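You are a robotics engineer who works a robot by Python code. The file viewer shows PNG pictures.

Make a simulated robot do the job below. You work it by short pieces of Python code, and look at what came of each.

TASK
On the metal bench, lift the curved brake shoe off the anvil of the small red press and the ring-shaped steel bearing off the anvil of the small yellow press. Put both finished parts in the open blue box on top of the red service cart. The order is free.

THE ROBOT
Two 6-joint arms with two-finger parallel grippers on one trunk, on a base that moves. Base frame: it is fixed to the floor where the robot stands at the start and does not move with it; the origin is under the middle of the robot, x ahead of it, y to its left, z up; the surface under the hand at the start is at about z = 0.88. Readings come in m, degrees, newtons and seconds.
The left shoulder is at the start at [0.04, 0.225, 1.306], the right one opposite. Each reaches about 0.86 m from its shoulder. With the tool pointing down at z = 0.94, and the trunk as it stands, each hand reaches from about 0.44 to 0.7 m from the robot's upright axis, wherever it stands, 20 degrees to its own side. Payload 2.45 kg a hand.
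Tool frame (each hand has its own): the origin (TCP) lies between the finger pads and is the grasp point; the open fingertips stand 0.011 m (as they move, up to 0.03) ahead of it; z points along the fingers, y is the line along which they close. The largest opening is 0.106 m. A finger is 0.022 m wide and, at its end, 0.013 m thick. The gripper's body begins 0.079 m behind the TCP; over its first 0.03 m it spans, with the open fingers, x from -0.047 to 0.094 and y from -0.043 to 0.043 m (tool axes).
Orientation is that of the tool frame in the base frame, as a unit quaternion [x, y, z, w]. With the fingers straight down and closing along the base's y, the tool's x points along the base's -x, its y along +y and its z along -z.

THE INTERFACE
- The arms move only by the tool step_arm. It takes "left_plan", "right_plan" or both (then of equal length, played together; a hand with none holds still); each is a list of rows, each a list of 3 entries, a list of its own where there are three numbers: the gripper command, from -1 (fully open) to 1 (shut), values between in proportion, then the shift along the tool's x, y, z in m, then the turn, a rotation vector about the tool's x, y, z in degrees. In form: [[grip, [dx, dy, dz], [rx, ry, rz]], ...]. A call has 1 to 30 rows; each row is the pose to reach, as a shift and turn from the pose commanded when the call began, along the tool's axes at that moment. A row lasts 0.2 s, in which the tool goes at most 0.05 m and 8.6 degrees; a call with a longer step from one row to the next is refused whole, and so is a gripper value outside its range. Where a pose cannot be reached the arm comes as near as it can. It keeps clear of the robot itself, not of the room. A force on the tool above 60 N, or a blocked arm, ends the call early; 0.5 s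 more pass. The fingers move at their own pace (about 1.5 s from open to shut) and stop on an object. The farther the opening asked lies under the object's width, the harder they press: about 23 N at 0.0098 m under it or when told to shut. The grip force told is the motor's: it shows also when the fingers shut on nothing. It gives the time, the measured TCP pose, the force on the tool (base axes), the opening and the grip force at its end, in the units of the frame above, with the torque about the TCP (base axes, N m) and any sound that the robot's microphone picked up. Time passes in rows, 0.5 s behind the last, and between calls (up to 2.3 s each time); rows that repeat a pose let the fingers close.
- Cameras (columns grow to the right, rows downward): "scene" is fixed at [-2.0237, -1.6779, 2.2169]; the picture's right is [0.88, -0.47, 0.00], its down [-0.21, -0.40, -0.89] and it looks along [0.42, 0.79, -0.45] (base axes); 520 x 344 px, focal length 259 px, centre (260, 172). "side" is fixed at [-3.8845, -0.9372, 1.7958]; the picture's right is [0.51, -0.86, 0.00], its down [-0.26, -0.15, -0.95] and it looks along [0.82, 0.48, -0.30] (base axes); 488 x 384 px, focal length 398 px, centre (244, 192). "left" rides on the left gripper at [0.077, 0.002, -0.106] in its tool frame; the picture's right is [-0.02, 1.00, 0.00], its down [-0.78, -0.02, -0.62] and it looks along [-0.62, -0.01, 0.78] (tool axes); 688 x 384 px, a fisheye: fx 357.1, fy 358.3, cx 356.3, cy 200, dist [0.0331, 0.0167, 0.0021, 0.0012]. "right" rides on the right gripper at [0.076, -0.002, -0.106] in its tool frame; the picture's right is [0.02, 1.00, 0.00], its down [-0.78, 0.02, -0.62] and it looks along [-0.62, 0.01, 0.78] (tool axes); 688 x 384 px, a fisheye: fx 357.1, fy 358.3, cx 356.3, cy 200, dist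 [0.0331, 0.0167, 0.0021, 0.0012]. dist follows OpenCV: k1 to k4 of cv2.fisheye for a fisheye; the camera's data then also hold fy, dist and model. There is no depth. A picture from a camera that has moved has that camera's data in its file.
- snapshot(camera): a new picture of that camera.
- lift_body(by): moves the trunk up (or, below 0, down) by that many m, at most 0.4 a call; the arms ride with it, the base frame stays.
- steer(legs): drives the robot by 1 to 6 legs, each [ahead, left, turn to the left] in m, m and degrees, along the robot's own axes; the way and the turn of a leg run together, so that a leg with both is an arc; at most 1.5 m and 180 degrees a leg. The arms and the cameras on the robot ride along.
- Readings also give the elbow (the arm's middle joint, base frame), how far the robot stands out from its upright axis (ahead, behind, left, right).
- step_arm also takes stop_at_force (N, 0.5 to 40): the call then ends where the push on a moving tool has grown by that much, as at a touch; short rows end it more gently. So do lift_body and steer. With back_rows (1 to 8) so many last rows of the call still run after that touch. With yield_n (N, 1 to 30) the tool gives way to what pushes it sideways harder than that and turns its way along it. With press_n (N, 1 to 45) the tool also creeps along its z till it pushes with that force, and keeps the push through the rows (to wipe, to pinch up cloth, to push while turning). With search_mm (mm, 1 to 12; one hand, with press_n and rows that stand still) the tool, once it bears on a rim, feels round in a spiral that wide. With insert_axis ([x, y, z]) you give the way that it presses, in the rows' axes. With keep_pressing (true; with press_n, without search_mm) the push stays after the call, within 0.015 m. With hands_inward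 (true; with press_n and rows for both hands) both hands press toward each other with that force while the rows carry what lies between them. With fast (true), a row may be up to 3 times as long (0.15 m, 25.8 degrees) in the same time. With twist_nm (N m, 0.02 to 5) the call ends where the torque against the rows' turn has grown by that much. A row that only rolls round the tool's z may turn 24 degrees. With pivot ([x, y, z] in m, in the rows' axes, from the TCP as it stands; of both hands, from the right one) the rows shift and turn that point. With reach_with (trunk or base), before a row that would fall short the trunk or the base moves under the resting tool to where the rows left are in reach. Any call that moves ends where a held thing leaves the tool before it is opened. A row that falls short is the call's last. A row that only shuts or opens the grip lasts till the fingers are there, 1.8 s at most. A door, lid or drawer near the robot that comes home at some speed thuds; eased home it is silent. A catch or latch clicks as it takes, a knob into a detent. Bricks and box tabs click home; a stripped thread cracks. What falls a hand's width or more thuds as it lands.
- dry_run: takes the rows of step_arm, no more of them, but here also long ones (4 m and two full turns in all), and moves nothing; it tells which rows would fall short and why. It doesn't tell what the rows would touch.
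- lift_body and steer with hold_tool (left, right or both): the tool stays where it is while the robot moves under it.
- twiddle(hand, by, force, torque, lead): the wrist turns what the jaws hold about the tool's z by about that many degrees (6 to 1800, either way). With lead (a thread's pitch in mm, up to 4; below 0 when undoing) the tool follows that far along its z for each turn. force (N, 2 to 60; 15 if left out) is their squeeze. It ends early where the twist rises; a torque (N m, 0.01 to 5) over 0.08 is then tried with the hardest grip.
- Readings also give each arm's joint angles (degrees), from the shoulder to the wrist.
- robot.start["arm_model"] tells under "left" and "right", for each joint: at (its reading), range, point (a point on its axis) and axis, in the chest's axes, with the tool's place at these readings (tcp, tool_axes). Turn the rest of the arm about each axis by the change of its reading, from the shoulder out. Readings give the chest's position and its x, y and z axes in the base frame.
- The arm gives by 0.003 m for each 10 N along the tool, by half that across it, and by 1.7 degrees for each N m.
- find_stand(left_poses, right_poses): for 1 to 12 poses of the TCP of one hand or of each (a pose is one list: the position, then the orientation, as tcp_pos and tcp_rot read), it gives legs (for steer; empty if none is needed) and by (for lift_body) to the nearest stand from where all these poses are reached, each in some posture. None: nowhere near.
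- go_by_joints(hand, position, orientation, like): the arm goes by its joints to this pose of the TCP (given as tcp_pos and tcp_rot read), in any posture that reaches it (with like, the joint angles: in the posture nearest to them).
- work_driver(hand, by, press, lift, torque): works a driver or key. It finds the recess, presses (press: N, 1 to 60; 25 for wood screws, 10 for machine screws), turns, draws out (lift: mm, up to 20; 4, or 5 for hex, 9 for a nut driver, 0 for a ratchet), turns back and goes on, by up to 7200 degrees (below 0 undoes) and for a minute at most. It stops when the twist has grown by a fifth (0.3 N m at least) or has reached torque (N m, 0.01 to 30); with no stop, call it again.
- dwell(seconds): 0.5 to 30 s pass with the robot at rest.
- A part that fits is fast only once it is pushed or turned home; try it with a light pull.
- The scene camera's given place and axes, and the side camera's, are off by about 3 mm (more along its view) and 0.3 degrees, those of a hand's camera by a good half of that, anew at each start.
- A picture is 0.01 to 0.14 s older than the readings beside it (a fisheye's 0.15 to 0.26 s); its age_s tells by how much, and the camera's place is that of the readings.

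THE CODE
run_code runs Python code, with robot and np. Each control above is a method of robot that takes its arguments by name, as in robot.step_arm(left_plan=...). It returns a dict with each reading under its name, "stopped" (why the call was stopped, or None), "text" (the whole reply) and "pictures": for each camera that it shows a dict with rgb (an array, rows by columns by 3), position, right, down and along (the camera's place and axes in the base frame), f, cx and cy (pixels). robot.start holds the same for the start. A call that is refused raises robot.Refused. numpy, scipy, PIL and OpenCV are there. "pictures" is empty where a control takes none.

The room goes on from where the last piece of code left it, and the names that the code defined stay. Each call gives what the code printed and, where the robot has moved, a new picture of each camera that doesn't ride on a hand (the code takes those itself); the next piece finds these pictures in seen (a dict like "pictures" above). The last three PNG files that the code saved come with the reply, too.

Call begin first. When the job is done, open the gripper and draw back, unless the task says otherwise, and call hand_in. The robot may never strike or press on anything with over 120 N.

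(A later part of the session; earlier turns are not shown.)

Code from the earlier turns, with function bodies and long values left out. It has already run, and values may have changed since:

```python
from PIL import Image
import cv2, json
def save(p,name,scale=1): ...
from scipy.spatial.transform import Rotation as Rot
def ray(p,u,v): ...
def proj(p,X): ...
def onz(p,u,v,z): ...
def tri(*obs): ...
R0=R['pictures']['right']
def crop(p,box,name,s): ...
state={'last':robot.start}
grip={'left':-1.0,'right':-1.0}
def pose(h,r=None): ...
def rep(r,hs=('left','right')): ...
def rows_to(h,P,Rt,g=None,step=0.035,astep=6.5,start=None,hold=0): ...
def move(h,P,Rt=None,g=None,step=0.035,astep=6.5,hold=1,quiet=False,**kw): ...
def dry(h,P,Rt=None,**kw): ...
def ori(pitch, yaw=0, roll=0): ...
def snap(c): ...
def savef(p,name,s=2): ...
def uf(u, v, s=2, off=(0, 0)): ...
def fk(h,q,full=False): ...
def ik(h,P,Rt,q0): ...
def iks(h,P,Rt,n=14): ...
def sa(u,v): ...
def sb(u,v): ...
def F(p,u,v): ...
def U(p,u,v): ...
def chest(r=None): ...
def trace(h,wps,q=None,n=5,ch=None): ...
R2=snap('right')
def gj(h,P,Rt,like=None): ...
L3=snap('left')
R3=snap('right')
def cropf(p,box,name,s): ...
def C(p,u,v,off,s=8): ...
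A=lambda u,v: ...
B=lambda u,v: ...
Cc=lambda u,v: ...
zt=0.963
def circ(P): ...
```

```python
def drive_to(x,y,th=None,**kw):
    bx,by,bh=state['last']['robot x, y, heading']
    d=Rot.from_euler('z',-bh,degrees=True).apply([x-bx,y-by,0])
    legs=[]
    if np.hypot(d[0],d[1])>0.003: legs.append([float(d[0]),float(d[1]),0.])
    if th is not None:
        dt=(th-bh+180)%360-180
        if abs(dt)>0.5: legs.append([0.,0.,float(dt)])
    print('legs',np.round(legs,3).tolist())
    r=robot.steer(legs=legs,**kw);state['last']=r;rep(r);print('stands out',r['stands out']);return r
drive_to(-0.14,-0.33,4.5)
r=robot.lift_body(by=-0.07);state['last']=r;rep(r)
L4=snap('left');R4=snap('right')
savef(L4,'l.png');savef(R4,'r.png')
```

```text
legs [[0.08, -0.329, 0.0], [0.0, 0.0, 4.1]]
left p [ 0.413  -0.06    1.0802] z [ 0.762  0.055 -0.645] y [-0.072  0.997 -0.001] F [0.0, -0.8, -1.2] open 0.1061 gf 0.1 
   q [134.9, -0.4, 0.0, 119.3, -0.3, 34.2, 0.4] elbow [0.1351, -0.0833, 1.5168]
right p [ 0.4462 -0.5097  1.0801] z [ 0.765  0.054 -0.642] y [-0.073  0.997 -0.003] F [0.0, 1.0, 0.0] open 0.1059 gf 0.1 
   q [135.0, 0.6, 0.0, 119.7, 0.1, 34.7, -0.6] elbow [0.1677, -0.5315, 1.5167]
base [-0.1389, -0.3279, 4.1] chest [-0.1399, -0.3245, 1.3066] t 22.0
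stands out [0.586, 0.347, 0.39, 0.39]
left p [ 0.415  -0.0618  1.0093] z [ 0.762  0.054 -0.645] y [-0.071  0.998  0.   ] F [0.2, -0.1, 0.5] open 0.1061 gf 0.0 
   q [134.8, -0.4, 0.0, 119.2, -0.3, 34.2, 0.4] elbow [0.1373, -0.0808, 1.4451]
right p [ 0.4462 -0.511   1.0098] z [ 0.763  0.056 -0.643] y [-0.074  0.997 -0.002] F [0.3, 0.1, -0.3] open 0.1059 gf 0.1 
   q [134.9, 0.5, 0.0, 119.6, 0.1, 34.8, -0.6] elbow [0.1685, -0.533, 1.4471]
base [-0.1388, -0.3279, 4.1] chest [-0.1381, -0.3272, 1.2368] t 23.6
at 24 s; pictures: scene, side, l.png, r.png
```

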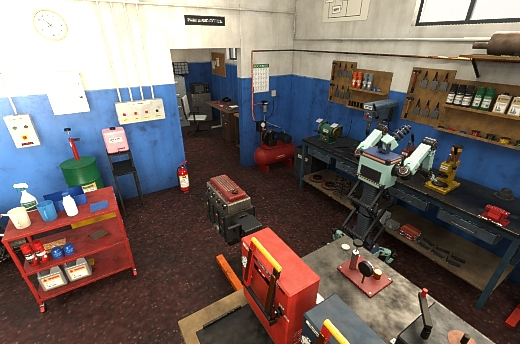

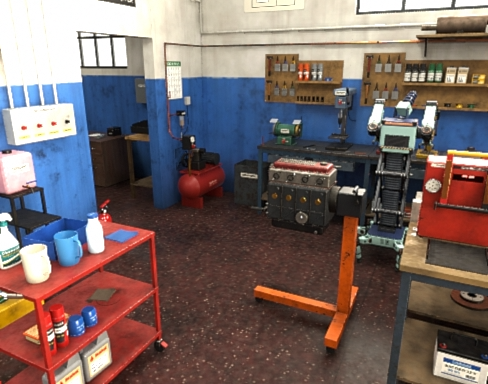

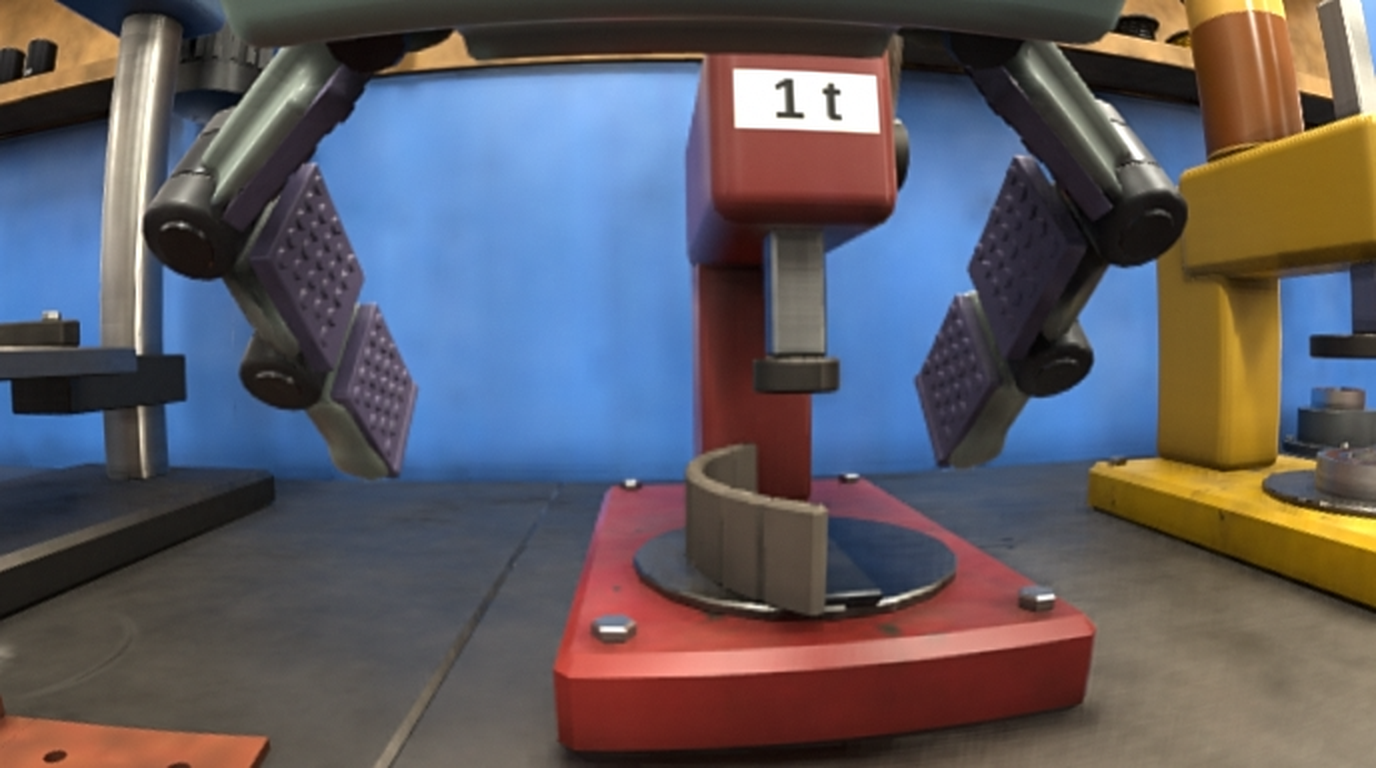

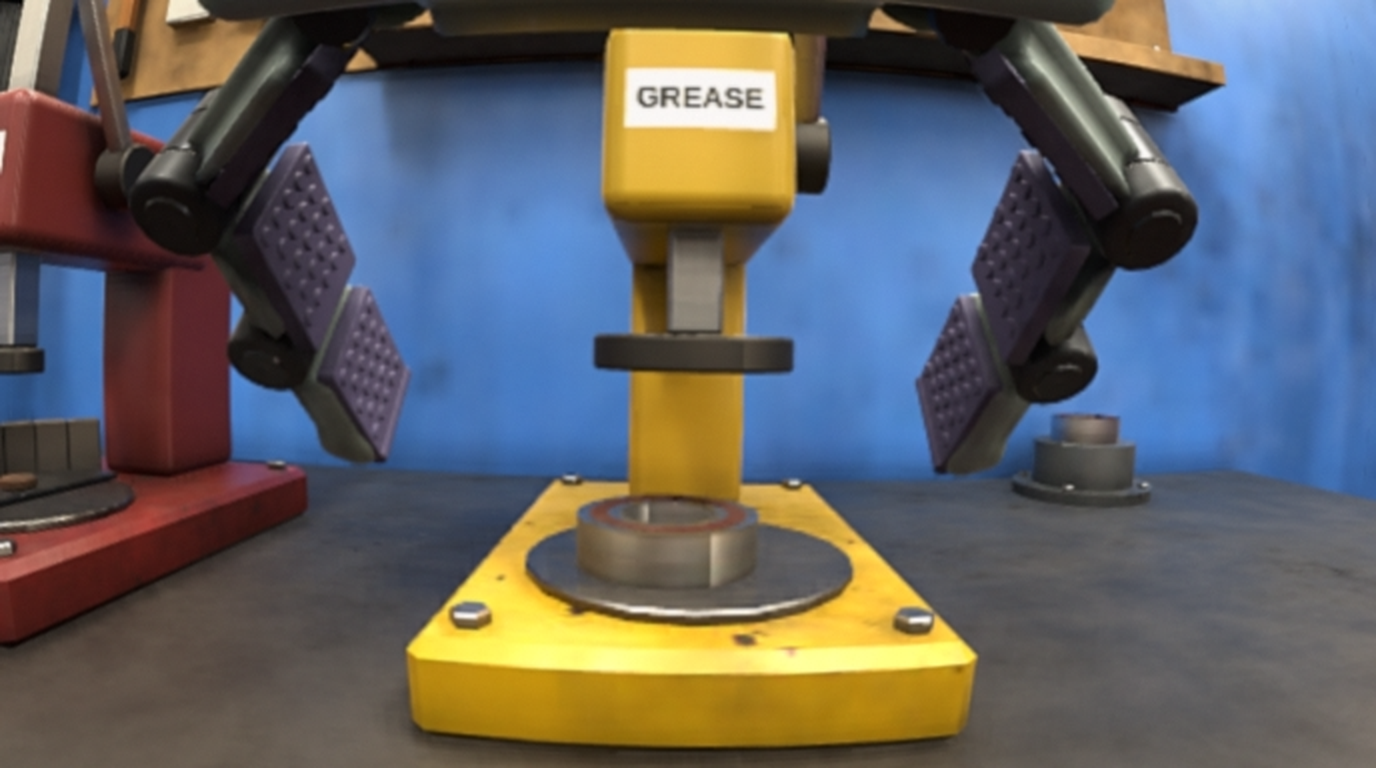

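```python
def setgrip(h,g,n=1,**kw):
    grip[h]=g
    r=robot.step_arm(**{h+'_plan':[[float(g),[0,0,0],[0,0,0]]]*n},**kw);state['last']=r;rep(r,(h,));return r
setgrip('left',0.33,2);setgrip('right',-0.5,2)
L5=snap('left');R5=snap('right')
savef(L5,'l.png');savef(R5,'r.png')
print('bearing ctr',tri(F(R4,667,513),Cc(593,668),U(R0,627,461)))
print('y bolt FL',tri(F(R4,469,610),Cc(455,1015),U(R0,736,341)))
print('plate',tri(F(R4,694,355),Cc(648,238)))
print('near end top',tri(F(L4,816,512),A(398,675),B(920,545)))
```

```text
left p [ 0.4148 -0.0618  1.0086] z [ 0.762  0.052 -0.645] y [-0.07   0.998 -0.002] F [-0.2, 0.6, -0.3] open 0.036 gf 0.2 
   q [134.8, -0.3, 0.0, 119.3, -0.2, 34.3, 0.3] elbow [0.1361, -0.0835, 1.4436]
base [-0.1389, -0.3279, 4.1] chest [-0.1386, -0.327, 1.2361] t 25.1
right p [ 0.446  -0.5108  1.0097] z [ 0.765  0.054 -0.642] y [-0.073  0.997 -0.003] F [-0.7, 0.0, -1.1] open 0.0799 gf 0.1 
   q [134.9, 0.5, 0.0, 119.6, 0.1, 34.8, -0.7] elbow [0.1685, -0.533, 1.4471]
base [-0.1389, -0.3279, 4.1] chest [-0.1384, -0.3273, 1.2361] t 26.1
bearing ctr (array([ 0.6208, -0.4984,  0.9473]), [0.0012, 0.001, 0.0002])
y bolt FL (array([ 0.5469, -0.4344,  0.9251]), [0.0012, 0.0008, 0.0005])
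plate (array([ 0.6318, -0.5081,  1.0159]), [0.0011, 0.0011])
near end top (array([ 0.5129, -0.1055,  0.9657]), [0.0008, 0.0006, 0.0006])
at 26 s; pictures: scene, side, l.png, r.png
```

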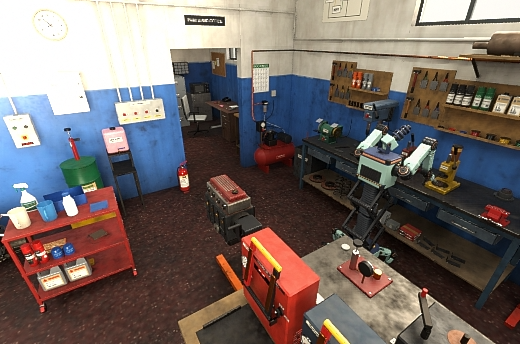

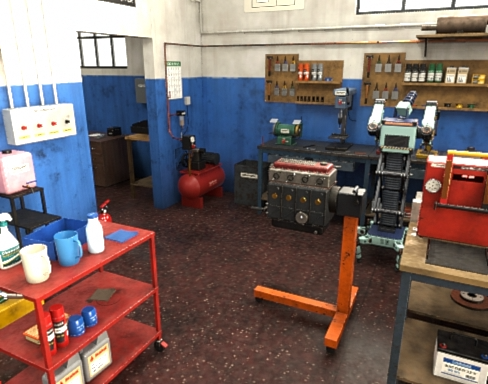

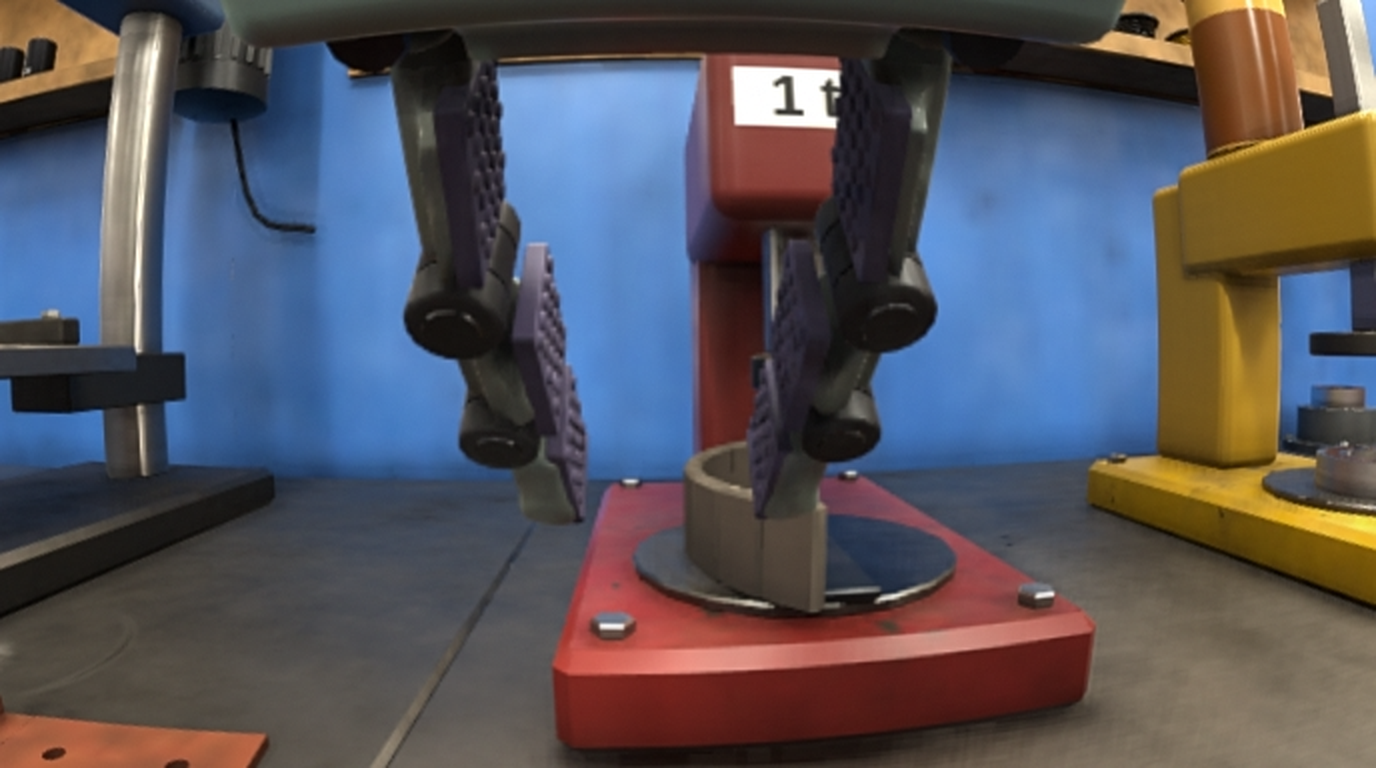

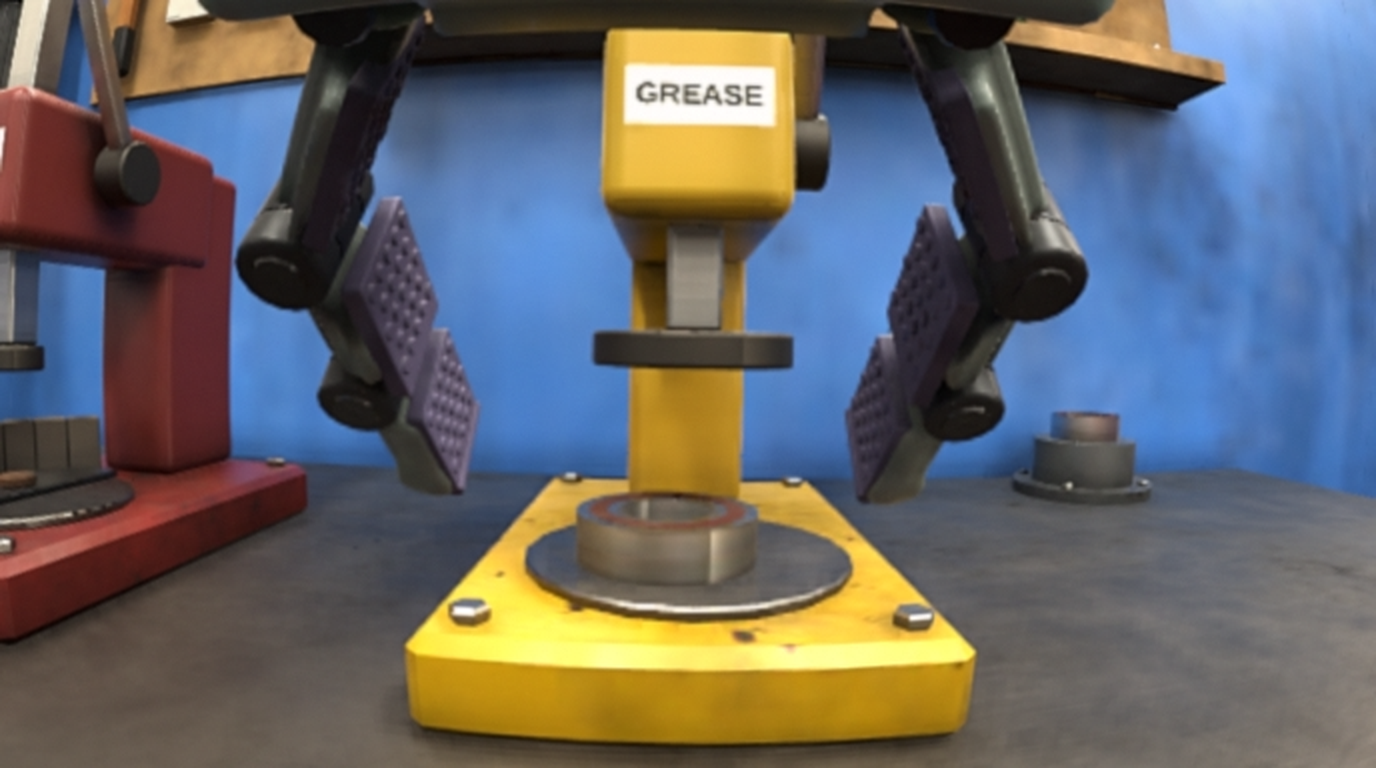

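```python
def toolpt(h,p,u,v,xx):
    o,d=ray(*F(p,u,v));P,Rt=pose(h);o=Rt.inv().apply(o-P);d=Rt.inv().apply(d)
    return o+d*(xx-o[0])/d[0]
print('open R',[toolpt('right',R4,*a) for a in [(386,461,.011),(411,372,-.011),(934,472,.011),(917,382,-.011),(330,368,.011)]])
print('0.08 R',[toolpt('right',R5,*a) for a in [(464,492,.011),(480,404,-.011),(858,501,.011),(845,413,-.011),(420,408,.011)]])
print('0.036 L',[toolpt('left',L5,*a) for a in [(584,520,.011),(587,430,-.011),(757,518,.011),(750,428,-.011),(562,440,.011),(497,447,.013),(455,328,.014)]])
print('yellow head bottom front',tri(F(R4,782,222),F(R3,1178,386)), 'base front top',onz(*F(R4,690,672),0.915),onz(*F(R4,690,745),0.88))
print('red base front',onz(*F(L4,575,750),0.88),onz(*F(L4,1080,702),0.88))
```

```text
open R [array([0.011 , 0.0539, 0.009 ]), array([-0.011 ,  0.0539,  0.0093]), array([ 0.011 , -0.0519,  0.0096]), array([-0.011 , -0.0527,  0.01  ]), array([ 0.011 ,  0.0544, -0.02  ])]
0.08 R [array([0.011 , 0.0409, 0.0204]), array([-0.011 ,  0.0412,  0.0205]), array([ 0.011 , -0.039 ,  0.0212]), array([-0.011 , -0.0391,  0.0216]), array([ 0.011 ,  0.0418, -0.0092])]
0.036 L [array([0.011 , 0.0165, 0.0232]), array([-0.011 ,  0.0166,  0.0234]), array([ 0.011 , -0.0188,  0.0241]), array([-0.011 , -0.0193,  0.0239]), array([ 0.011 ,  0.0175, -0.0069]), array([ 0.013 ,  0.0282, -0.008 ]), array([ 0.014 ,  0.028 , -0.0388])]
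yellow head bottom front (array([ 0.6024, -0.5444,  1.0712]), [0.002, 0.002]) base front top [ 0.5295 -0.5135  0.915 ] [ 0.5418 -0.5139  0.88  ]
red base front [ 0.5073 -0.0241  0.88  ] [ 0.5223 -0.2176  0.88  ]
at 26 s; pictures: none, as the robot has not moved
```

```python
hd=np.array([np.cos(np.radians(4.5)),np.sin(np.radians(4.5)),0])
BC=np.array([0.620,-0.498,0.949])
GB=BC-0.010*hd;GB[2]=0.952
OB=ori(54,4.5)
dry('right',GB,OB)
move('right',GB-0.06*hd+[0,0,0.012],OB,g=-1,step=0.015,hold=2,stop_at_force=10)
R6=snap('right');savef(R6,'r.png')
L6=snap('left');savef(L6,'l.png')
```

```text
every row is in reach
right p [ 0.5507 -0.5038  0.9647] z [ 0.807  0.067 -0.587] y [-0.084  0.996 -0.002] F [0.0, 0.7, 0.3] open 0.106 gf 0.1 
   q [118.5, 0.7, 0.0, 93.9, -1.2, 29.4, 0.0] elbow [0.2157, -0.5267, 1.3646]
base [-0.1389, -0.3279, 4.1] chest [-0.1383, -0.3273, 1.2361] t 31.3
at 31 s; pictures: scene, side, r.png, l.png
```

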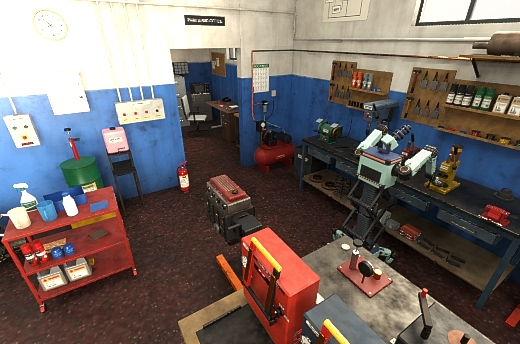

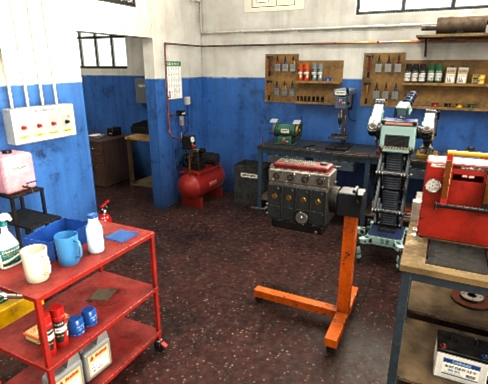

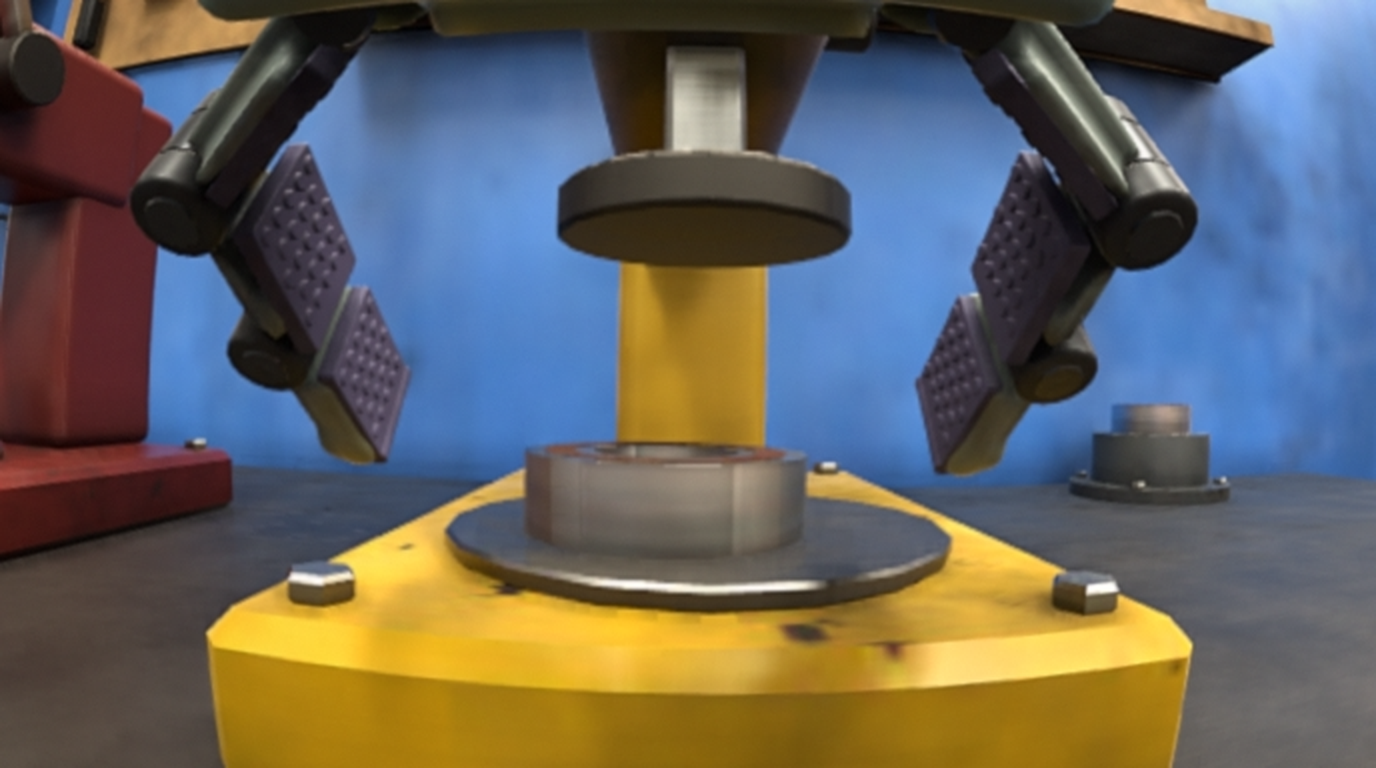

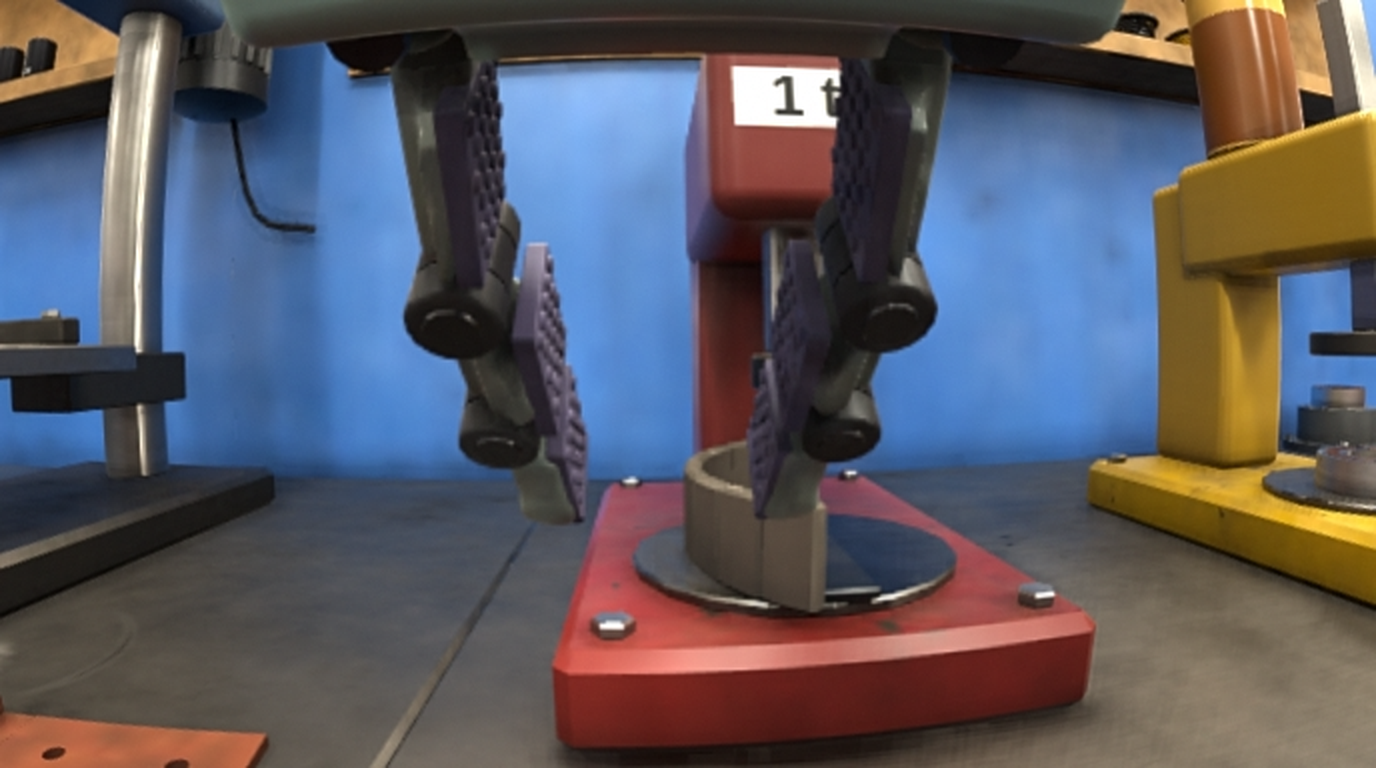

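```python
def overlay(p,curves,name,s=2):
    im=cv2.resize(np.ascontiguousarray(np.asarray(p['rgb'])[::-1,::-1].astype(np.uint8)),None,fx=s,fy=s,interpolation=cv2.INTER_CUBIC)
    for c in curves:
        uv=proj(p,c);uv=np.stack([(687-uv[:,0]+.5)*s-.5,(383-uv[:,1]+.5)*s-.5],-1)
        for a in uv: cv2.circle(im,(int(round(a[0])),int(round(a[1]))),2,(0,255,0),-1)
    Image.fromarray(im).save(name)
def ring(c,r,z,n=32):
    a=np.linspace(0,2*np.pi,n,endpoint=False);return np.c_[c[0]+r*np.cos(a),c[1]+r*np.sin(a),np.full(n,z)]
overlay(R6,[ring(BC,0.04,0.949),ring(BC,0.04,0.928),ring([0.6318,-0.508],0.045,1.009)],'a.png')
move('right',GB-0.025*hd+[0,0,0.002],OB,step=0.008,hold=1,stop_at_force=6)
R7=snap('right');savef(R7,'r.png')
```

```text
right p [ 0.5861 -0.4998  0.9531] z [ 0.808  0.063 -0.585] y [-0.074  0.997  0.005] F [0.1, -1.7, 1.0] open 0.106 gf 0.1 
   q [113.4, 0.3, 0.0, 83.7, -0.8, 24.5, 0.6] elbow [0.2277, -0.5269, 1.3391]
base [-0.1389, -0.3279, 4.1] chest [-0.1383, -0.3272, 1.2361] t 33.3
at 33 s; pictures: scene, side, a.png, r.png
```

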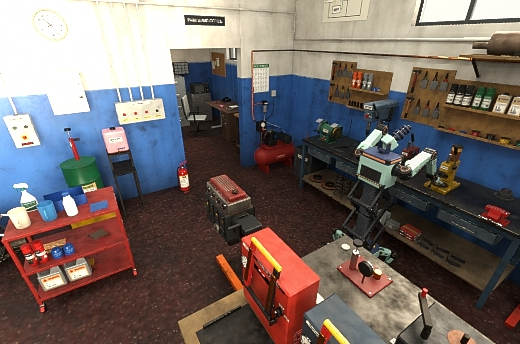

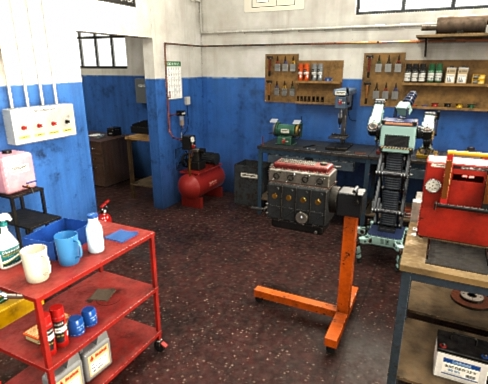

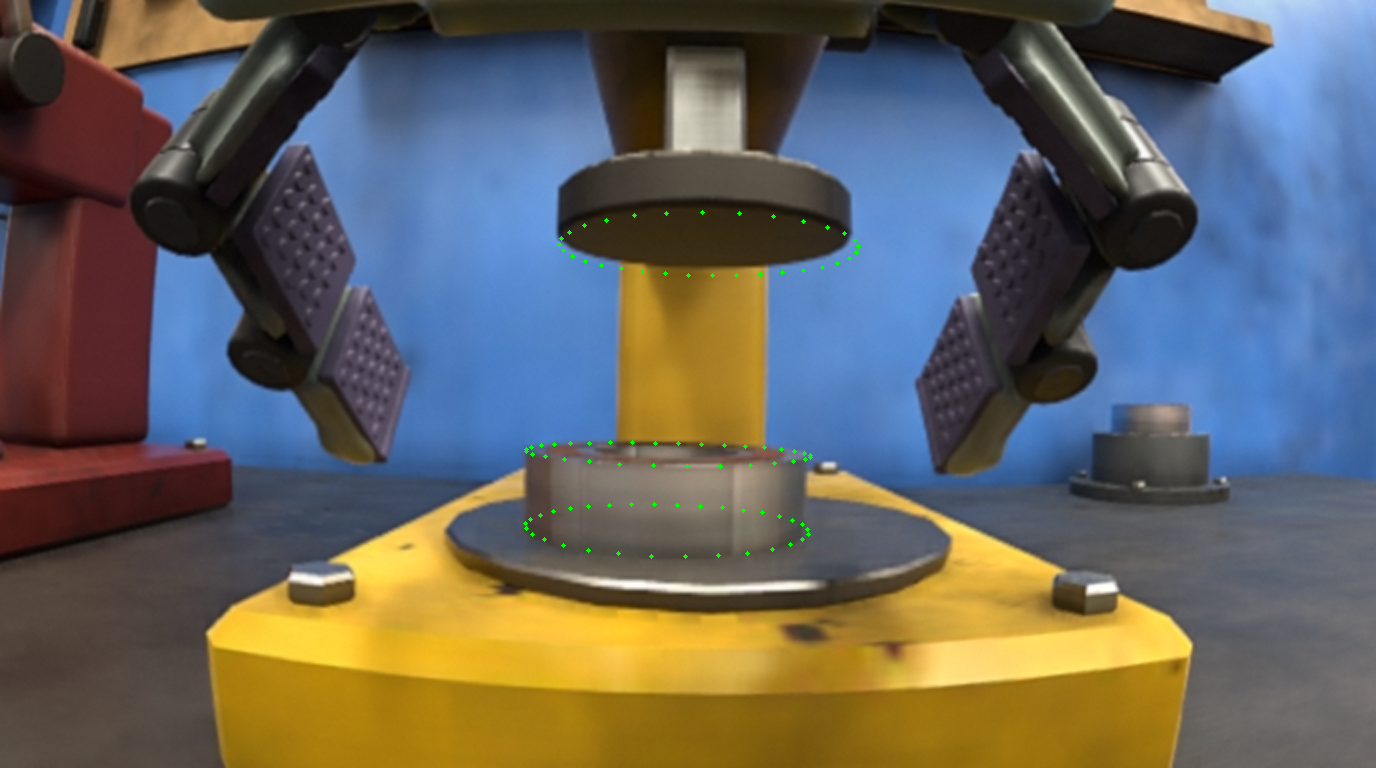

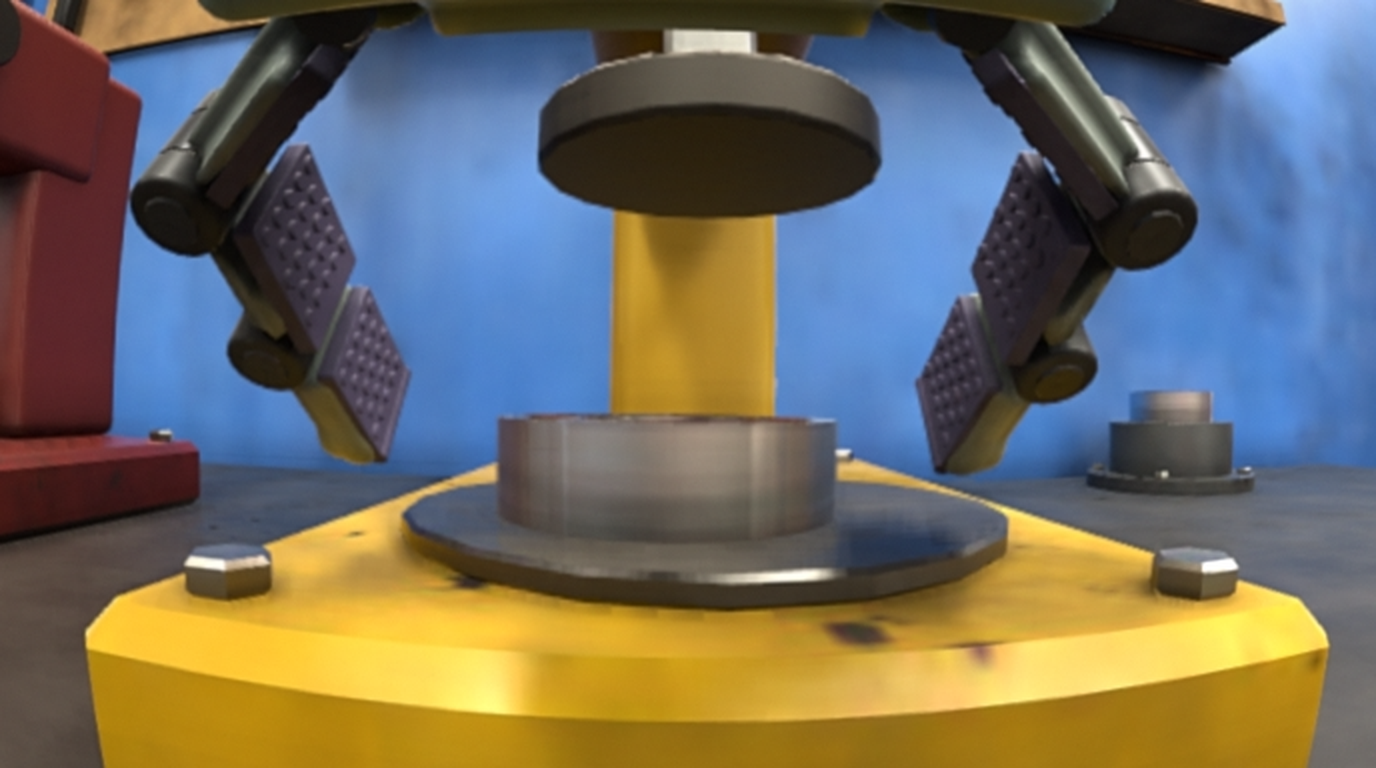

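```python
r=move('right',GB+[0.001,0,0.0005],OB,step=0.006,hold=2,stop_at_force=6)
R8=snap('right');savef(R8,'a.png')
if not r['stopped']:
    setgrip('right',1,3)
    R9=snap('right');savef(R9,'r.png')
```

```text
right p [ 0.6098 -0.5004  0.9522] z [ 0.805  0.06  -0.591] y [-0.077  0.997 -0.003] F [-0.5, -0.5, 0.4] open 0.106 gf 0.1 
   q [110.4, 0.4, 0.0, 75.9, -0.4, 19.4, -0.1] elbow [0.2294, -0.5272, 1.3245]
base [-0.1389, -0.3279, 4.1] chest [-0.1385, -0.3273, 1.2361] t 34.8
right p [ 0.6096 -0.5002  0.9525] z [ 0.807  0.063 -0.587] y [-0.074  0.997  0.005] F [0.1, 0.0, 2.6] open 0.0742 gf 23.0 
   q [110.4, 0.5, 0.0, 75.9, -1.5, 19.4, 1.2] elbow [0.2318, -0.5291, 1.3193]
base [-0.1389, -0.3279, 4.1] chest [-0.1389, -0.3271, 1.2361] t 36.4
at 36 s; pictures: scene, side, a.png, r.png
```

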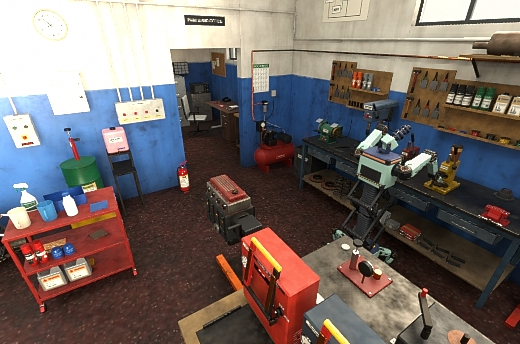

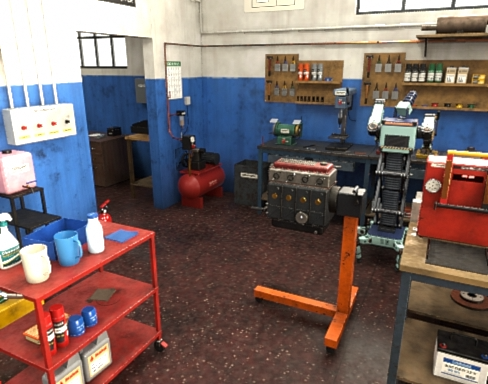

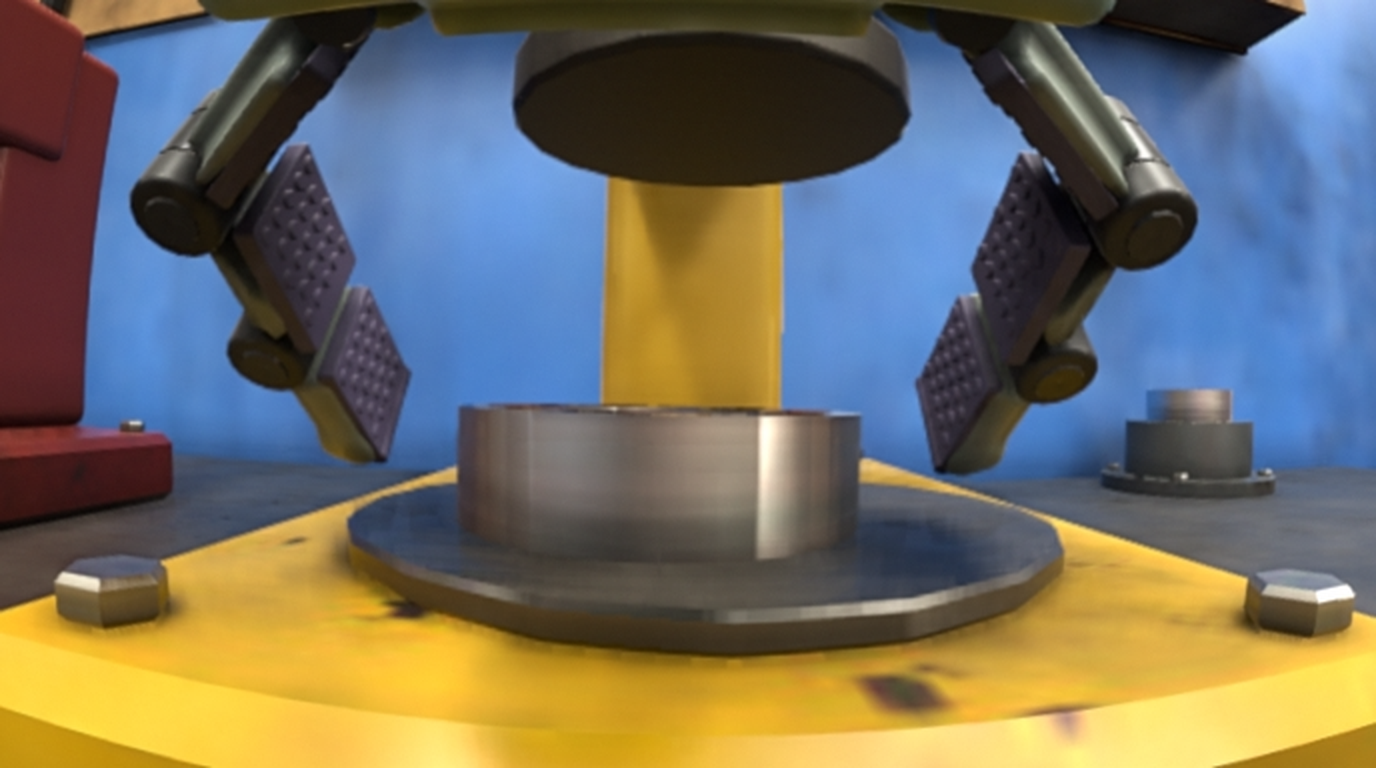

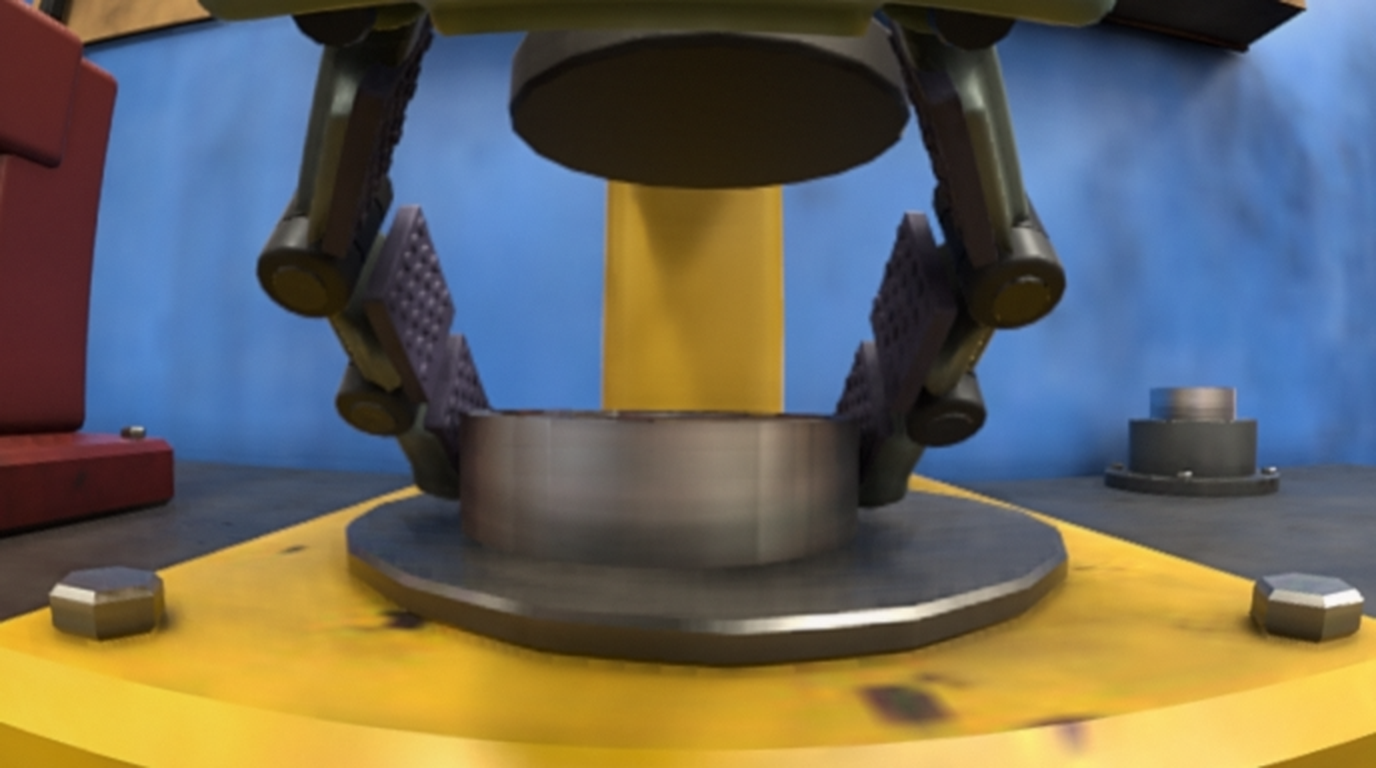

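```python
p,_=pose('right')
r=move('right',p+[0,0,0.012]-0.004*hd,OB,step=0.004,hold=3,stop_at_force=15)
savef(snap('right'),'a.png')
if not r['stopped'] and r['right_opening']>0.07:
    r=move('right',p+[0,0,0.02]-0.14*hd,OB,step=0.012,hold=3)
    R10=snap('right');savef(R10,'r.png')
```

```text
right p [ 0.6064 -0.5003  0.9633] z [ 0.801  0.068 -0.594] y [-0.085  0.996 -0.   ] F [-0.9, -0.6, -4.1] open 0.0742 gf 21.7 
   q [112.7, 0.7, 0.0, 78.1, -2.1, 18.9, 1.1] elbow [0.2271, -0.5275, 1.3323]
base [-0.1389, -0.3279, 4.1] chest [-0.1382, -0.3273, 1.2361] t 38.0
right p [ 0.4701 -0.5107  0.9747] z [ 0.808  0.056 -0.587] y [-0.073  0.997 -0.006] F [0.2, -0.7, -3.2] open 0.0742 gf 22.4 
   q [125.9, 0.7, 0.0, 113.6, 0.0, 41.6, -0.9] elbow [0.1973, -0.5313, 1.4047]
base [-0.1389, -0.3279, 4.1] chest [-0.1382, -0.3271, 1.2361] t 41.3
at 41 s; pictures: scene, side, a.png, r.png
```

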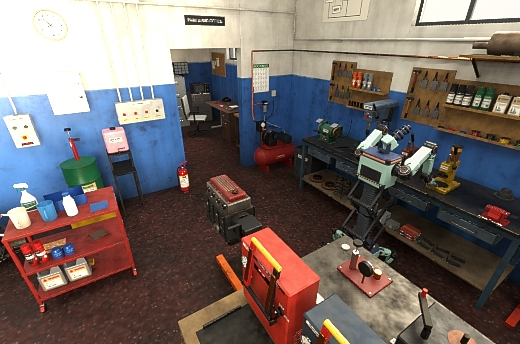

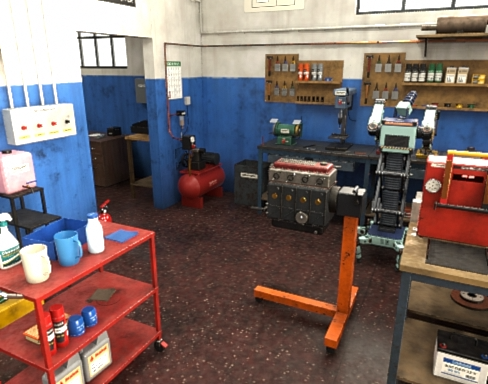

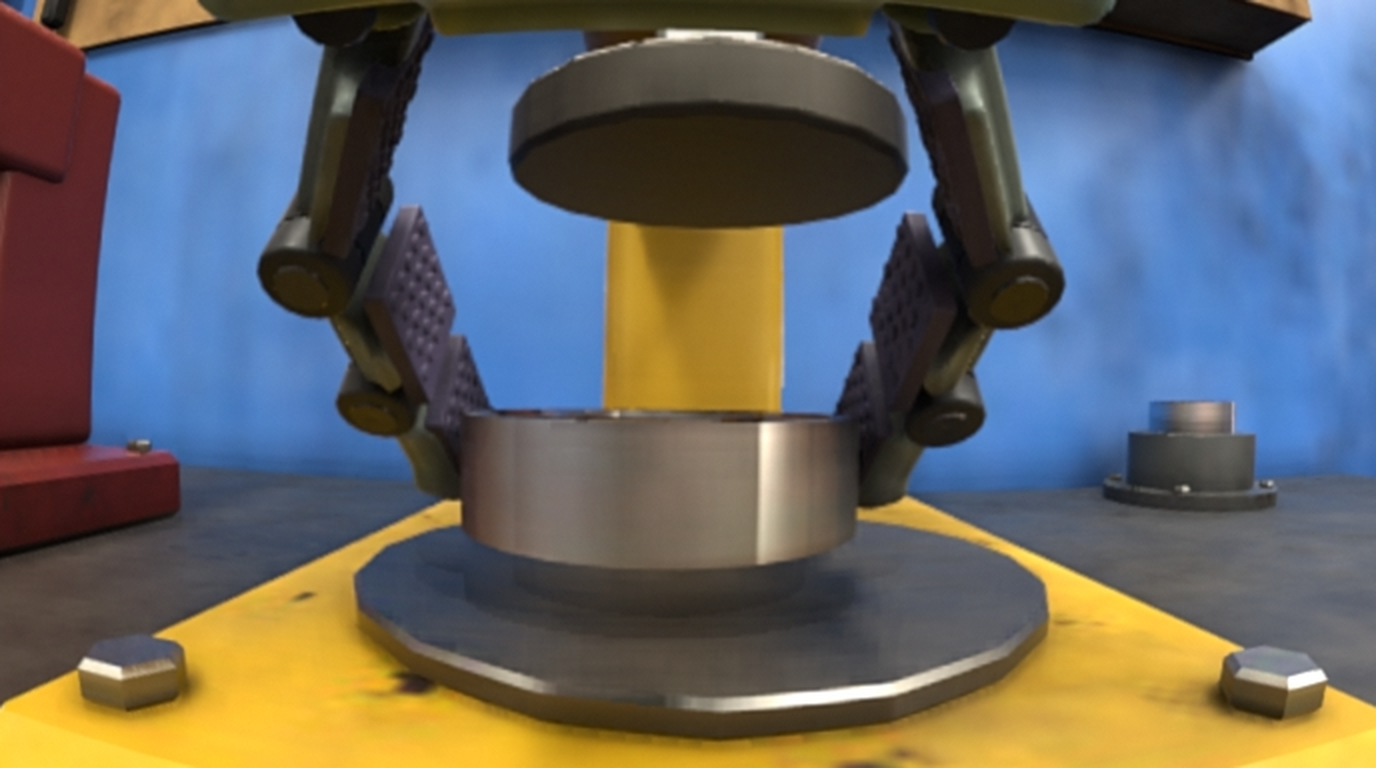

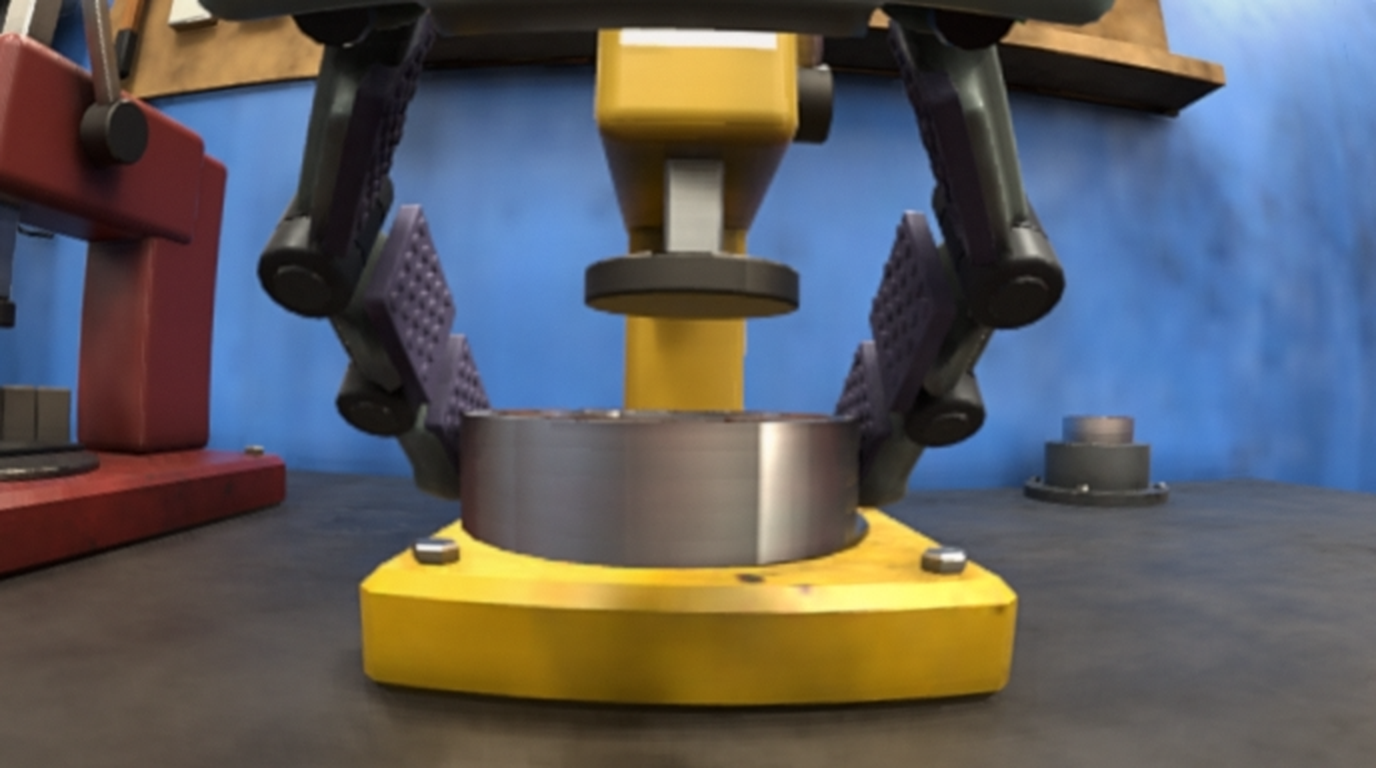

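```python
print('edge',onz(*F(R2,700,455),0.88),onz(*F(R2,1250,412),0.88),onz(*F(R2,165,465),0.88))
PB=np.array([0.468,-0.512,0.915])
dry('right',PB-[0,0,0.015],OB)
r=move('right',PB,OB,step=0.012,hold=1,stop_at_force=6)
savef(snap('right'),'a.png')
if not r['stopped']:
    r=move('right',PB-[0,0,0.016],OB,step=0.0015,hold=1,stop_at_force=4)
    savef(snap('right'),'r.png')
    r=robot.dwell(seconds=0.6);state['last']=r;rep(r,('right',))
```

```text
edge [ 0.3967 -0.3177  0.88  ] [ 0.4294 -0.7241  0.88  ] [0.3704 0.0223 0.88  ]
every row is in reach
right p [ 0.4661 -0.5101  0.9135] z [ 0.808  0.069 -0.585] y [-0.084  0.996  0.002] F [-0.2, 0.7, -4.1] open 0.0742 gf 22.6 
   q [115.5, 1.1, 0.0, 108.5, -1.3, 47.2, -0.3] elbow [0.2242, -0.5303, 1.348]
base [-0.1389, -0.3279, 4.1] chest [-0.1392, -0.3262, 1.2367] t 44.2
STOPPED stopped in row 8 (right hand): the force on the tool changed by as much as was asked; the commanded pose now lies on the row's line, as far along as the tool got
right p [ 0.4698 -0.5124  0.9063] z [ 0.808  0.07  -0.585] y [-0.083  0.997  0.005] F [-0.8, 0.0, -2.4] open 0.0742 gf 22.2 
   q [114.2, 1.7, 0.0, 107.4, -1.8, 47.4, -0.3] elbow [0.2267, -0.5338, 1.343]
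base [-0.1388, -0.3279, 4.1] chest [-0.1394, -0.3261, 1.2367] t 46.4
right p [ 0.4699 -0.5124  0.9064] z [ 0.807  0.071 -0.587] y [-0.085  0.996  0.004] F [0.2, 0.7, -1.0] open 0.0742 gf 21.9 
   q [114.2, 1.6, 0.0, 107.4, -1.7, 47.3, -0.4] elbow [0.2281, -0.5321, 1.3428]
base [-0.1389, -0.3279, 4.1] chest [-0.1395, -0.3262, 1.2367] t 47.0
at 47 s; pictures: scene, side, a.png, r.png
```

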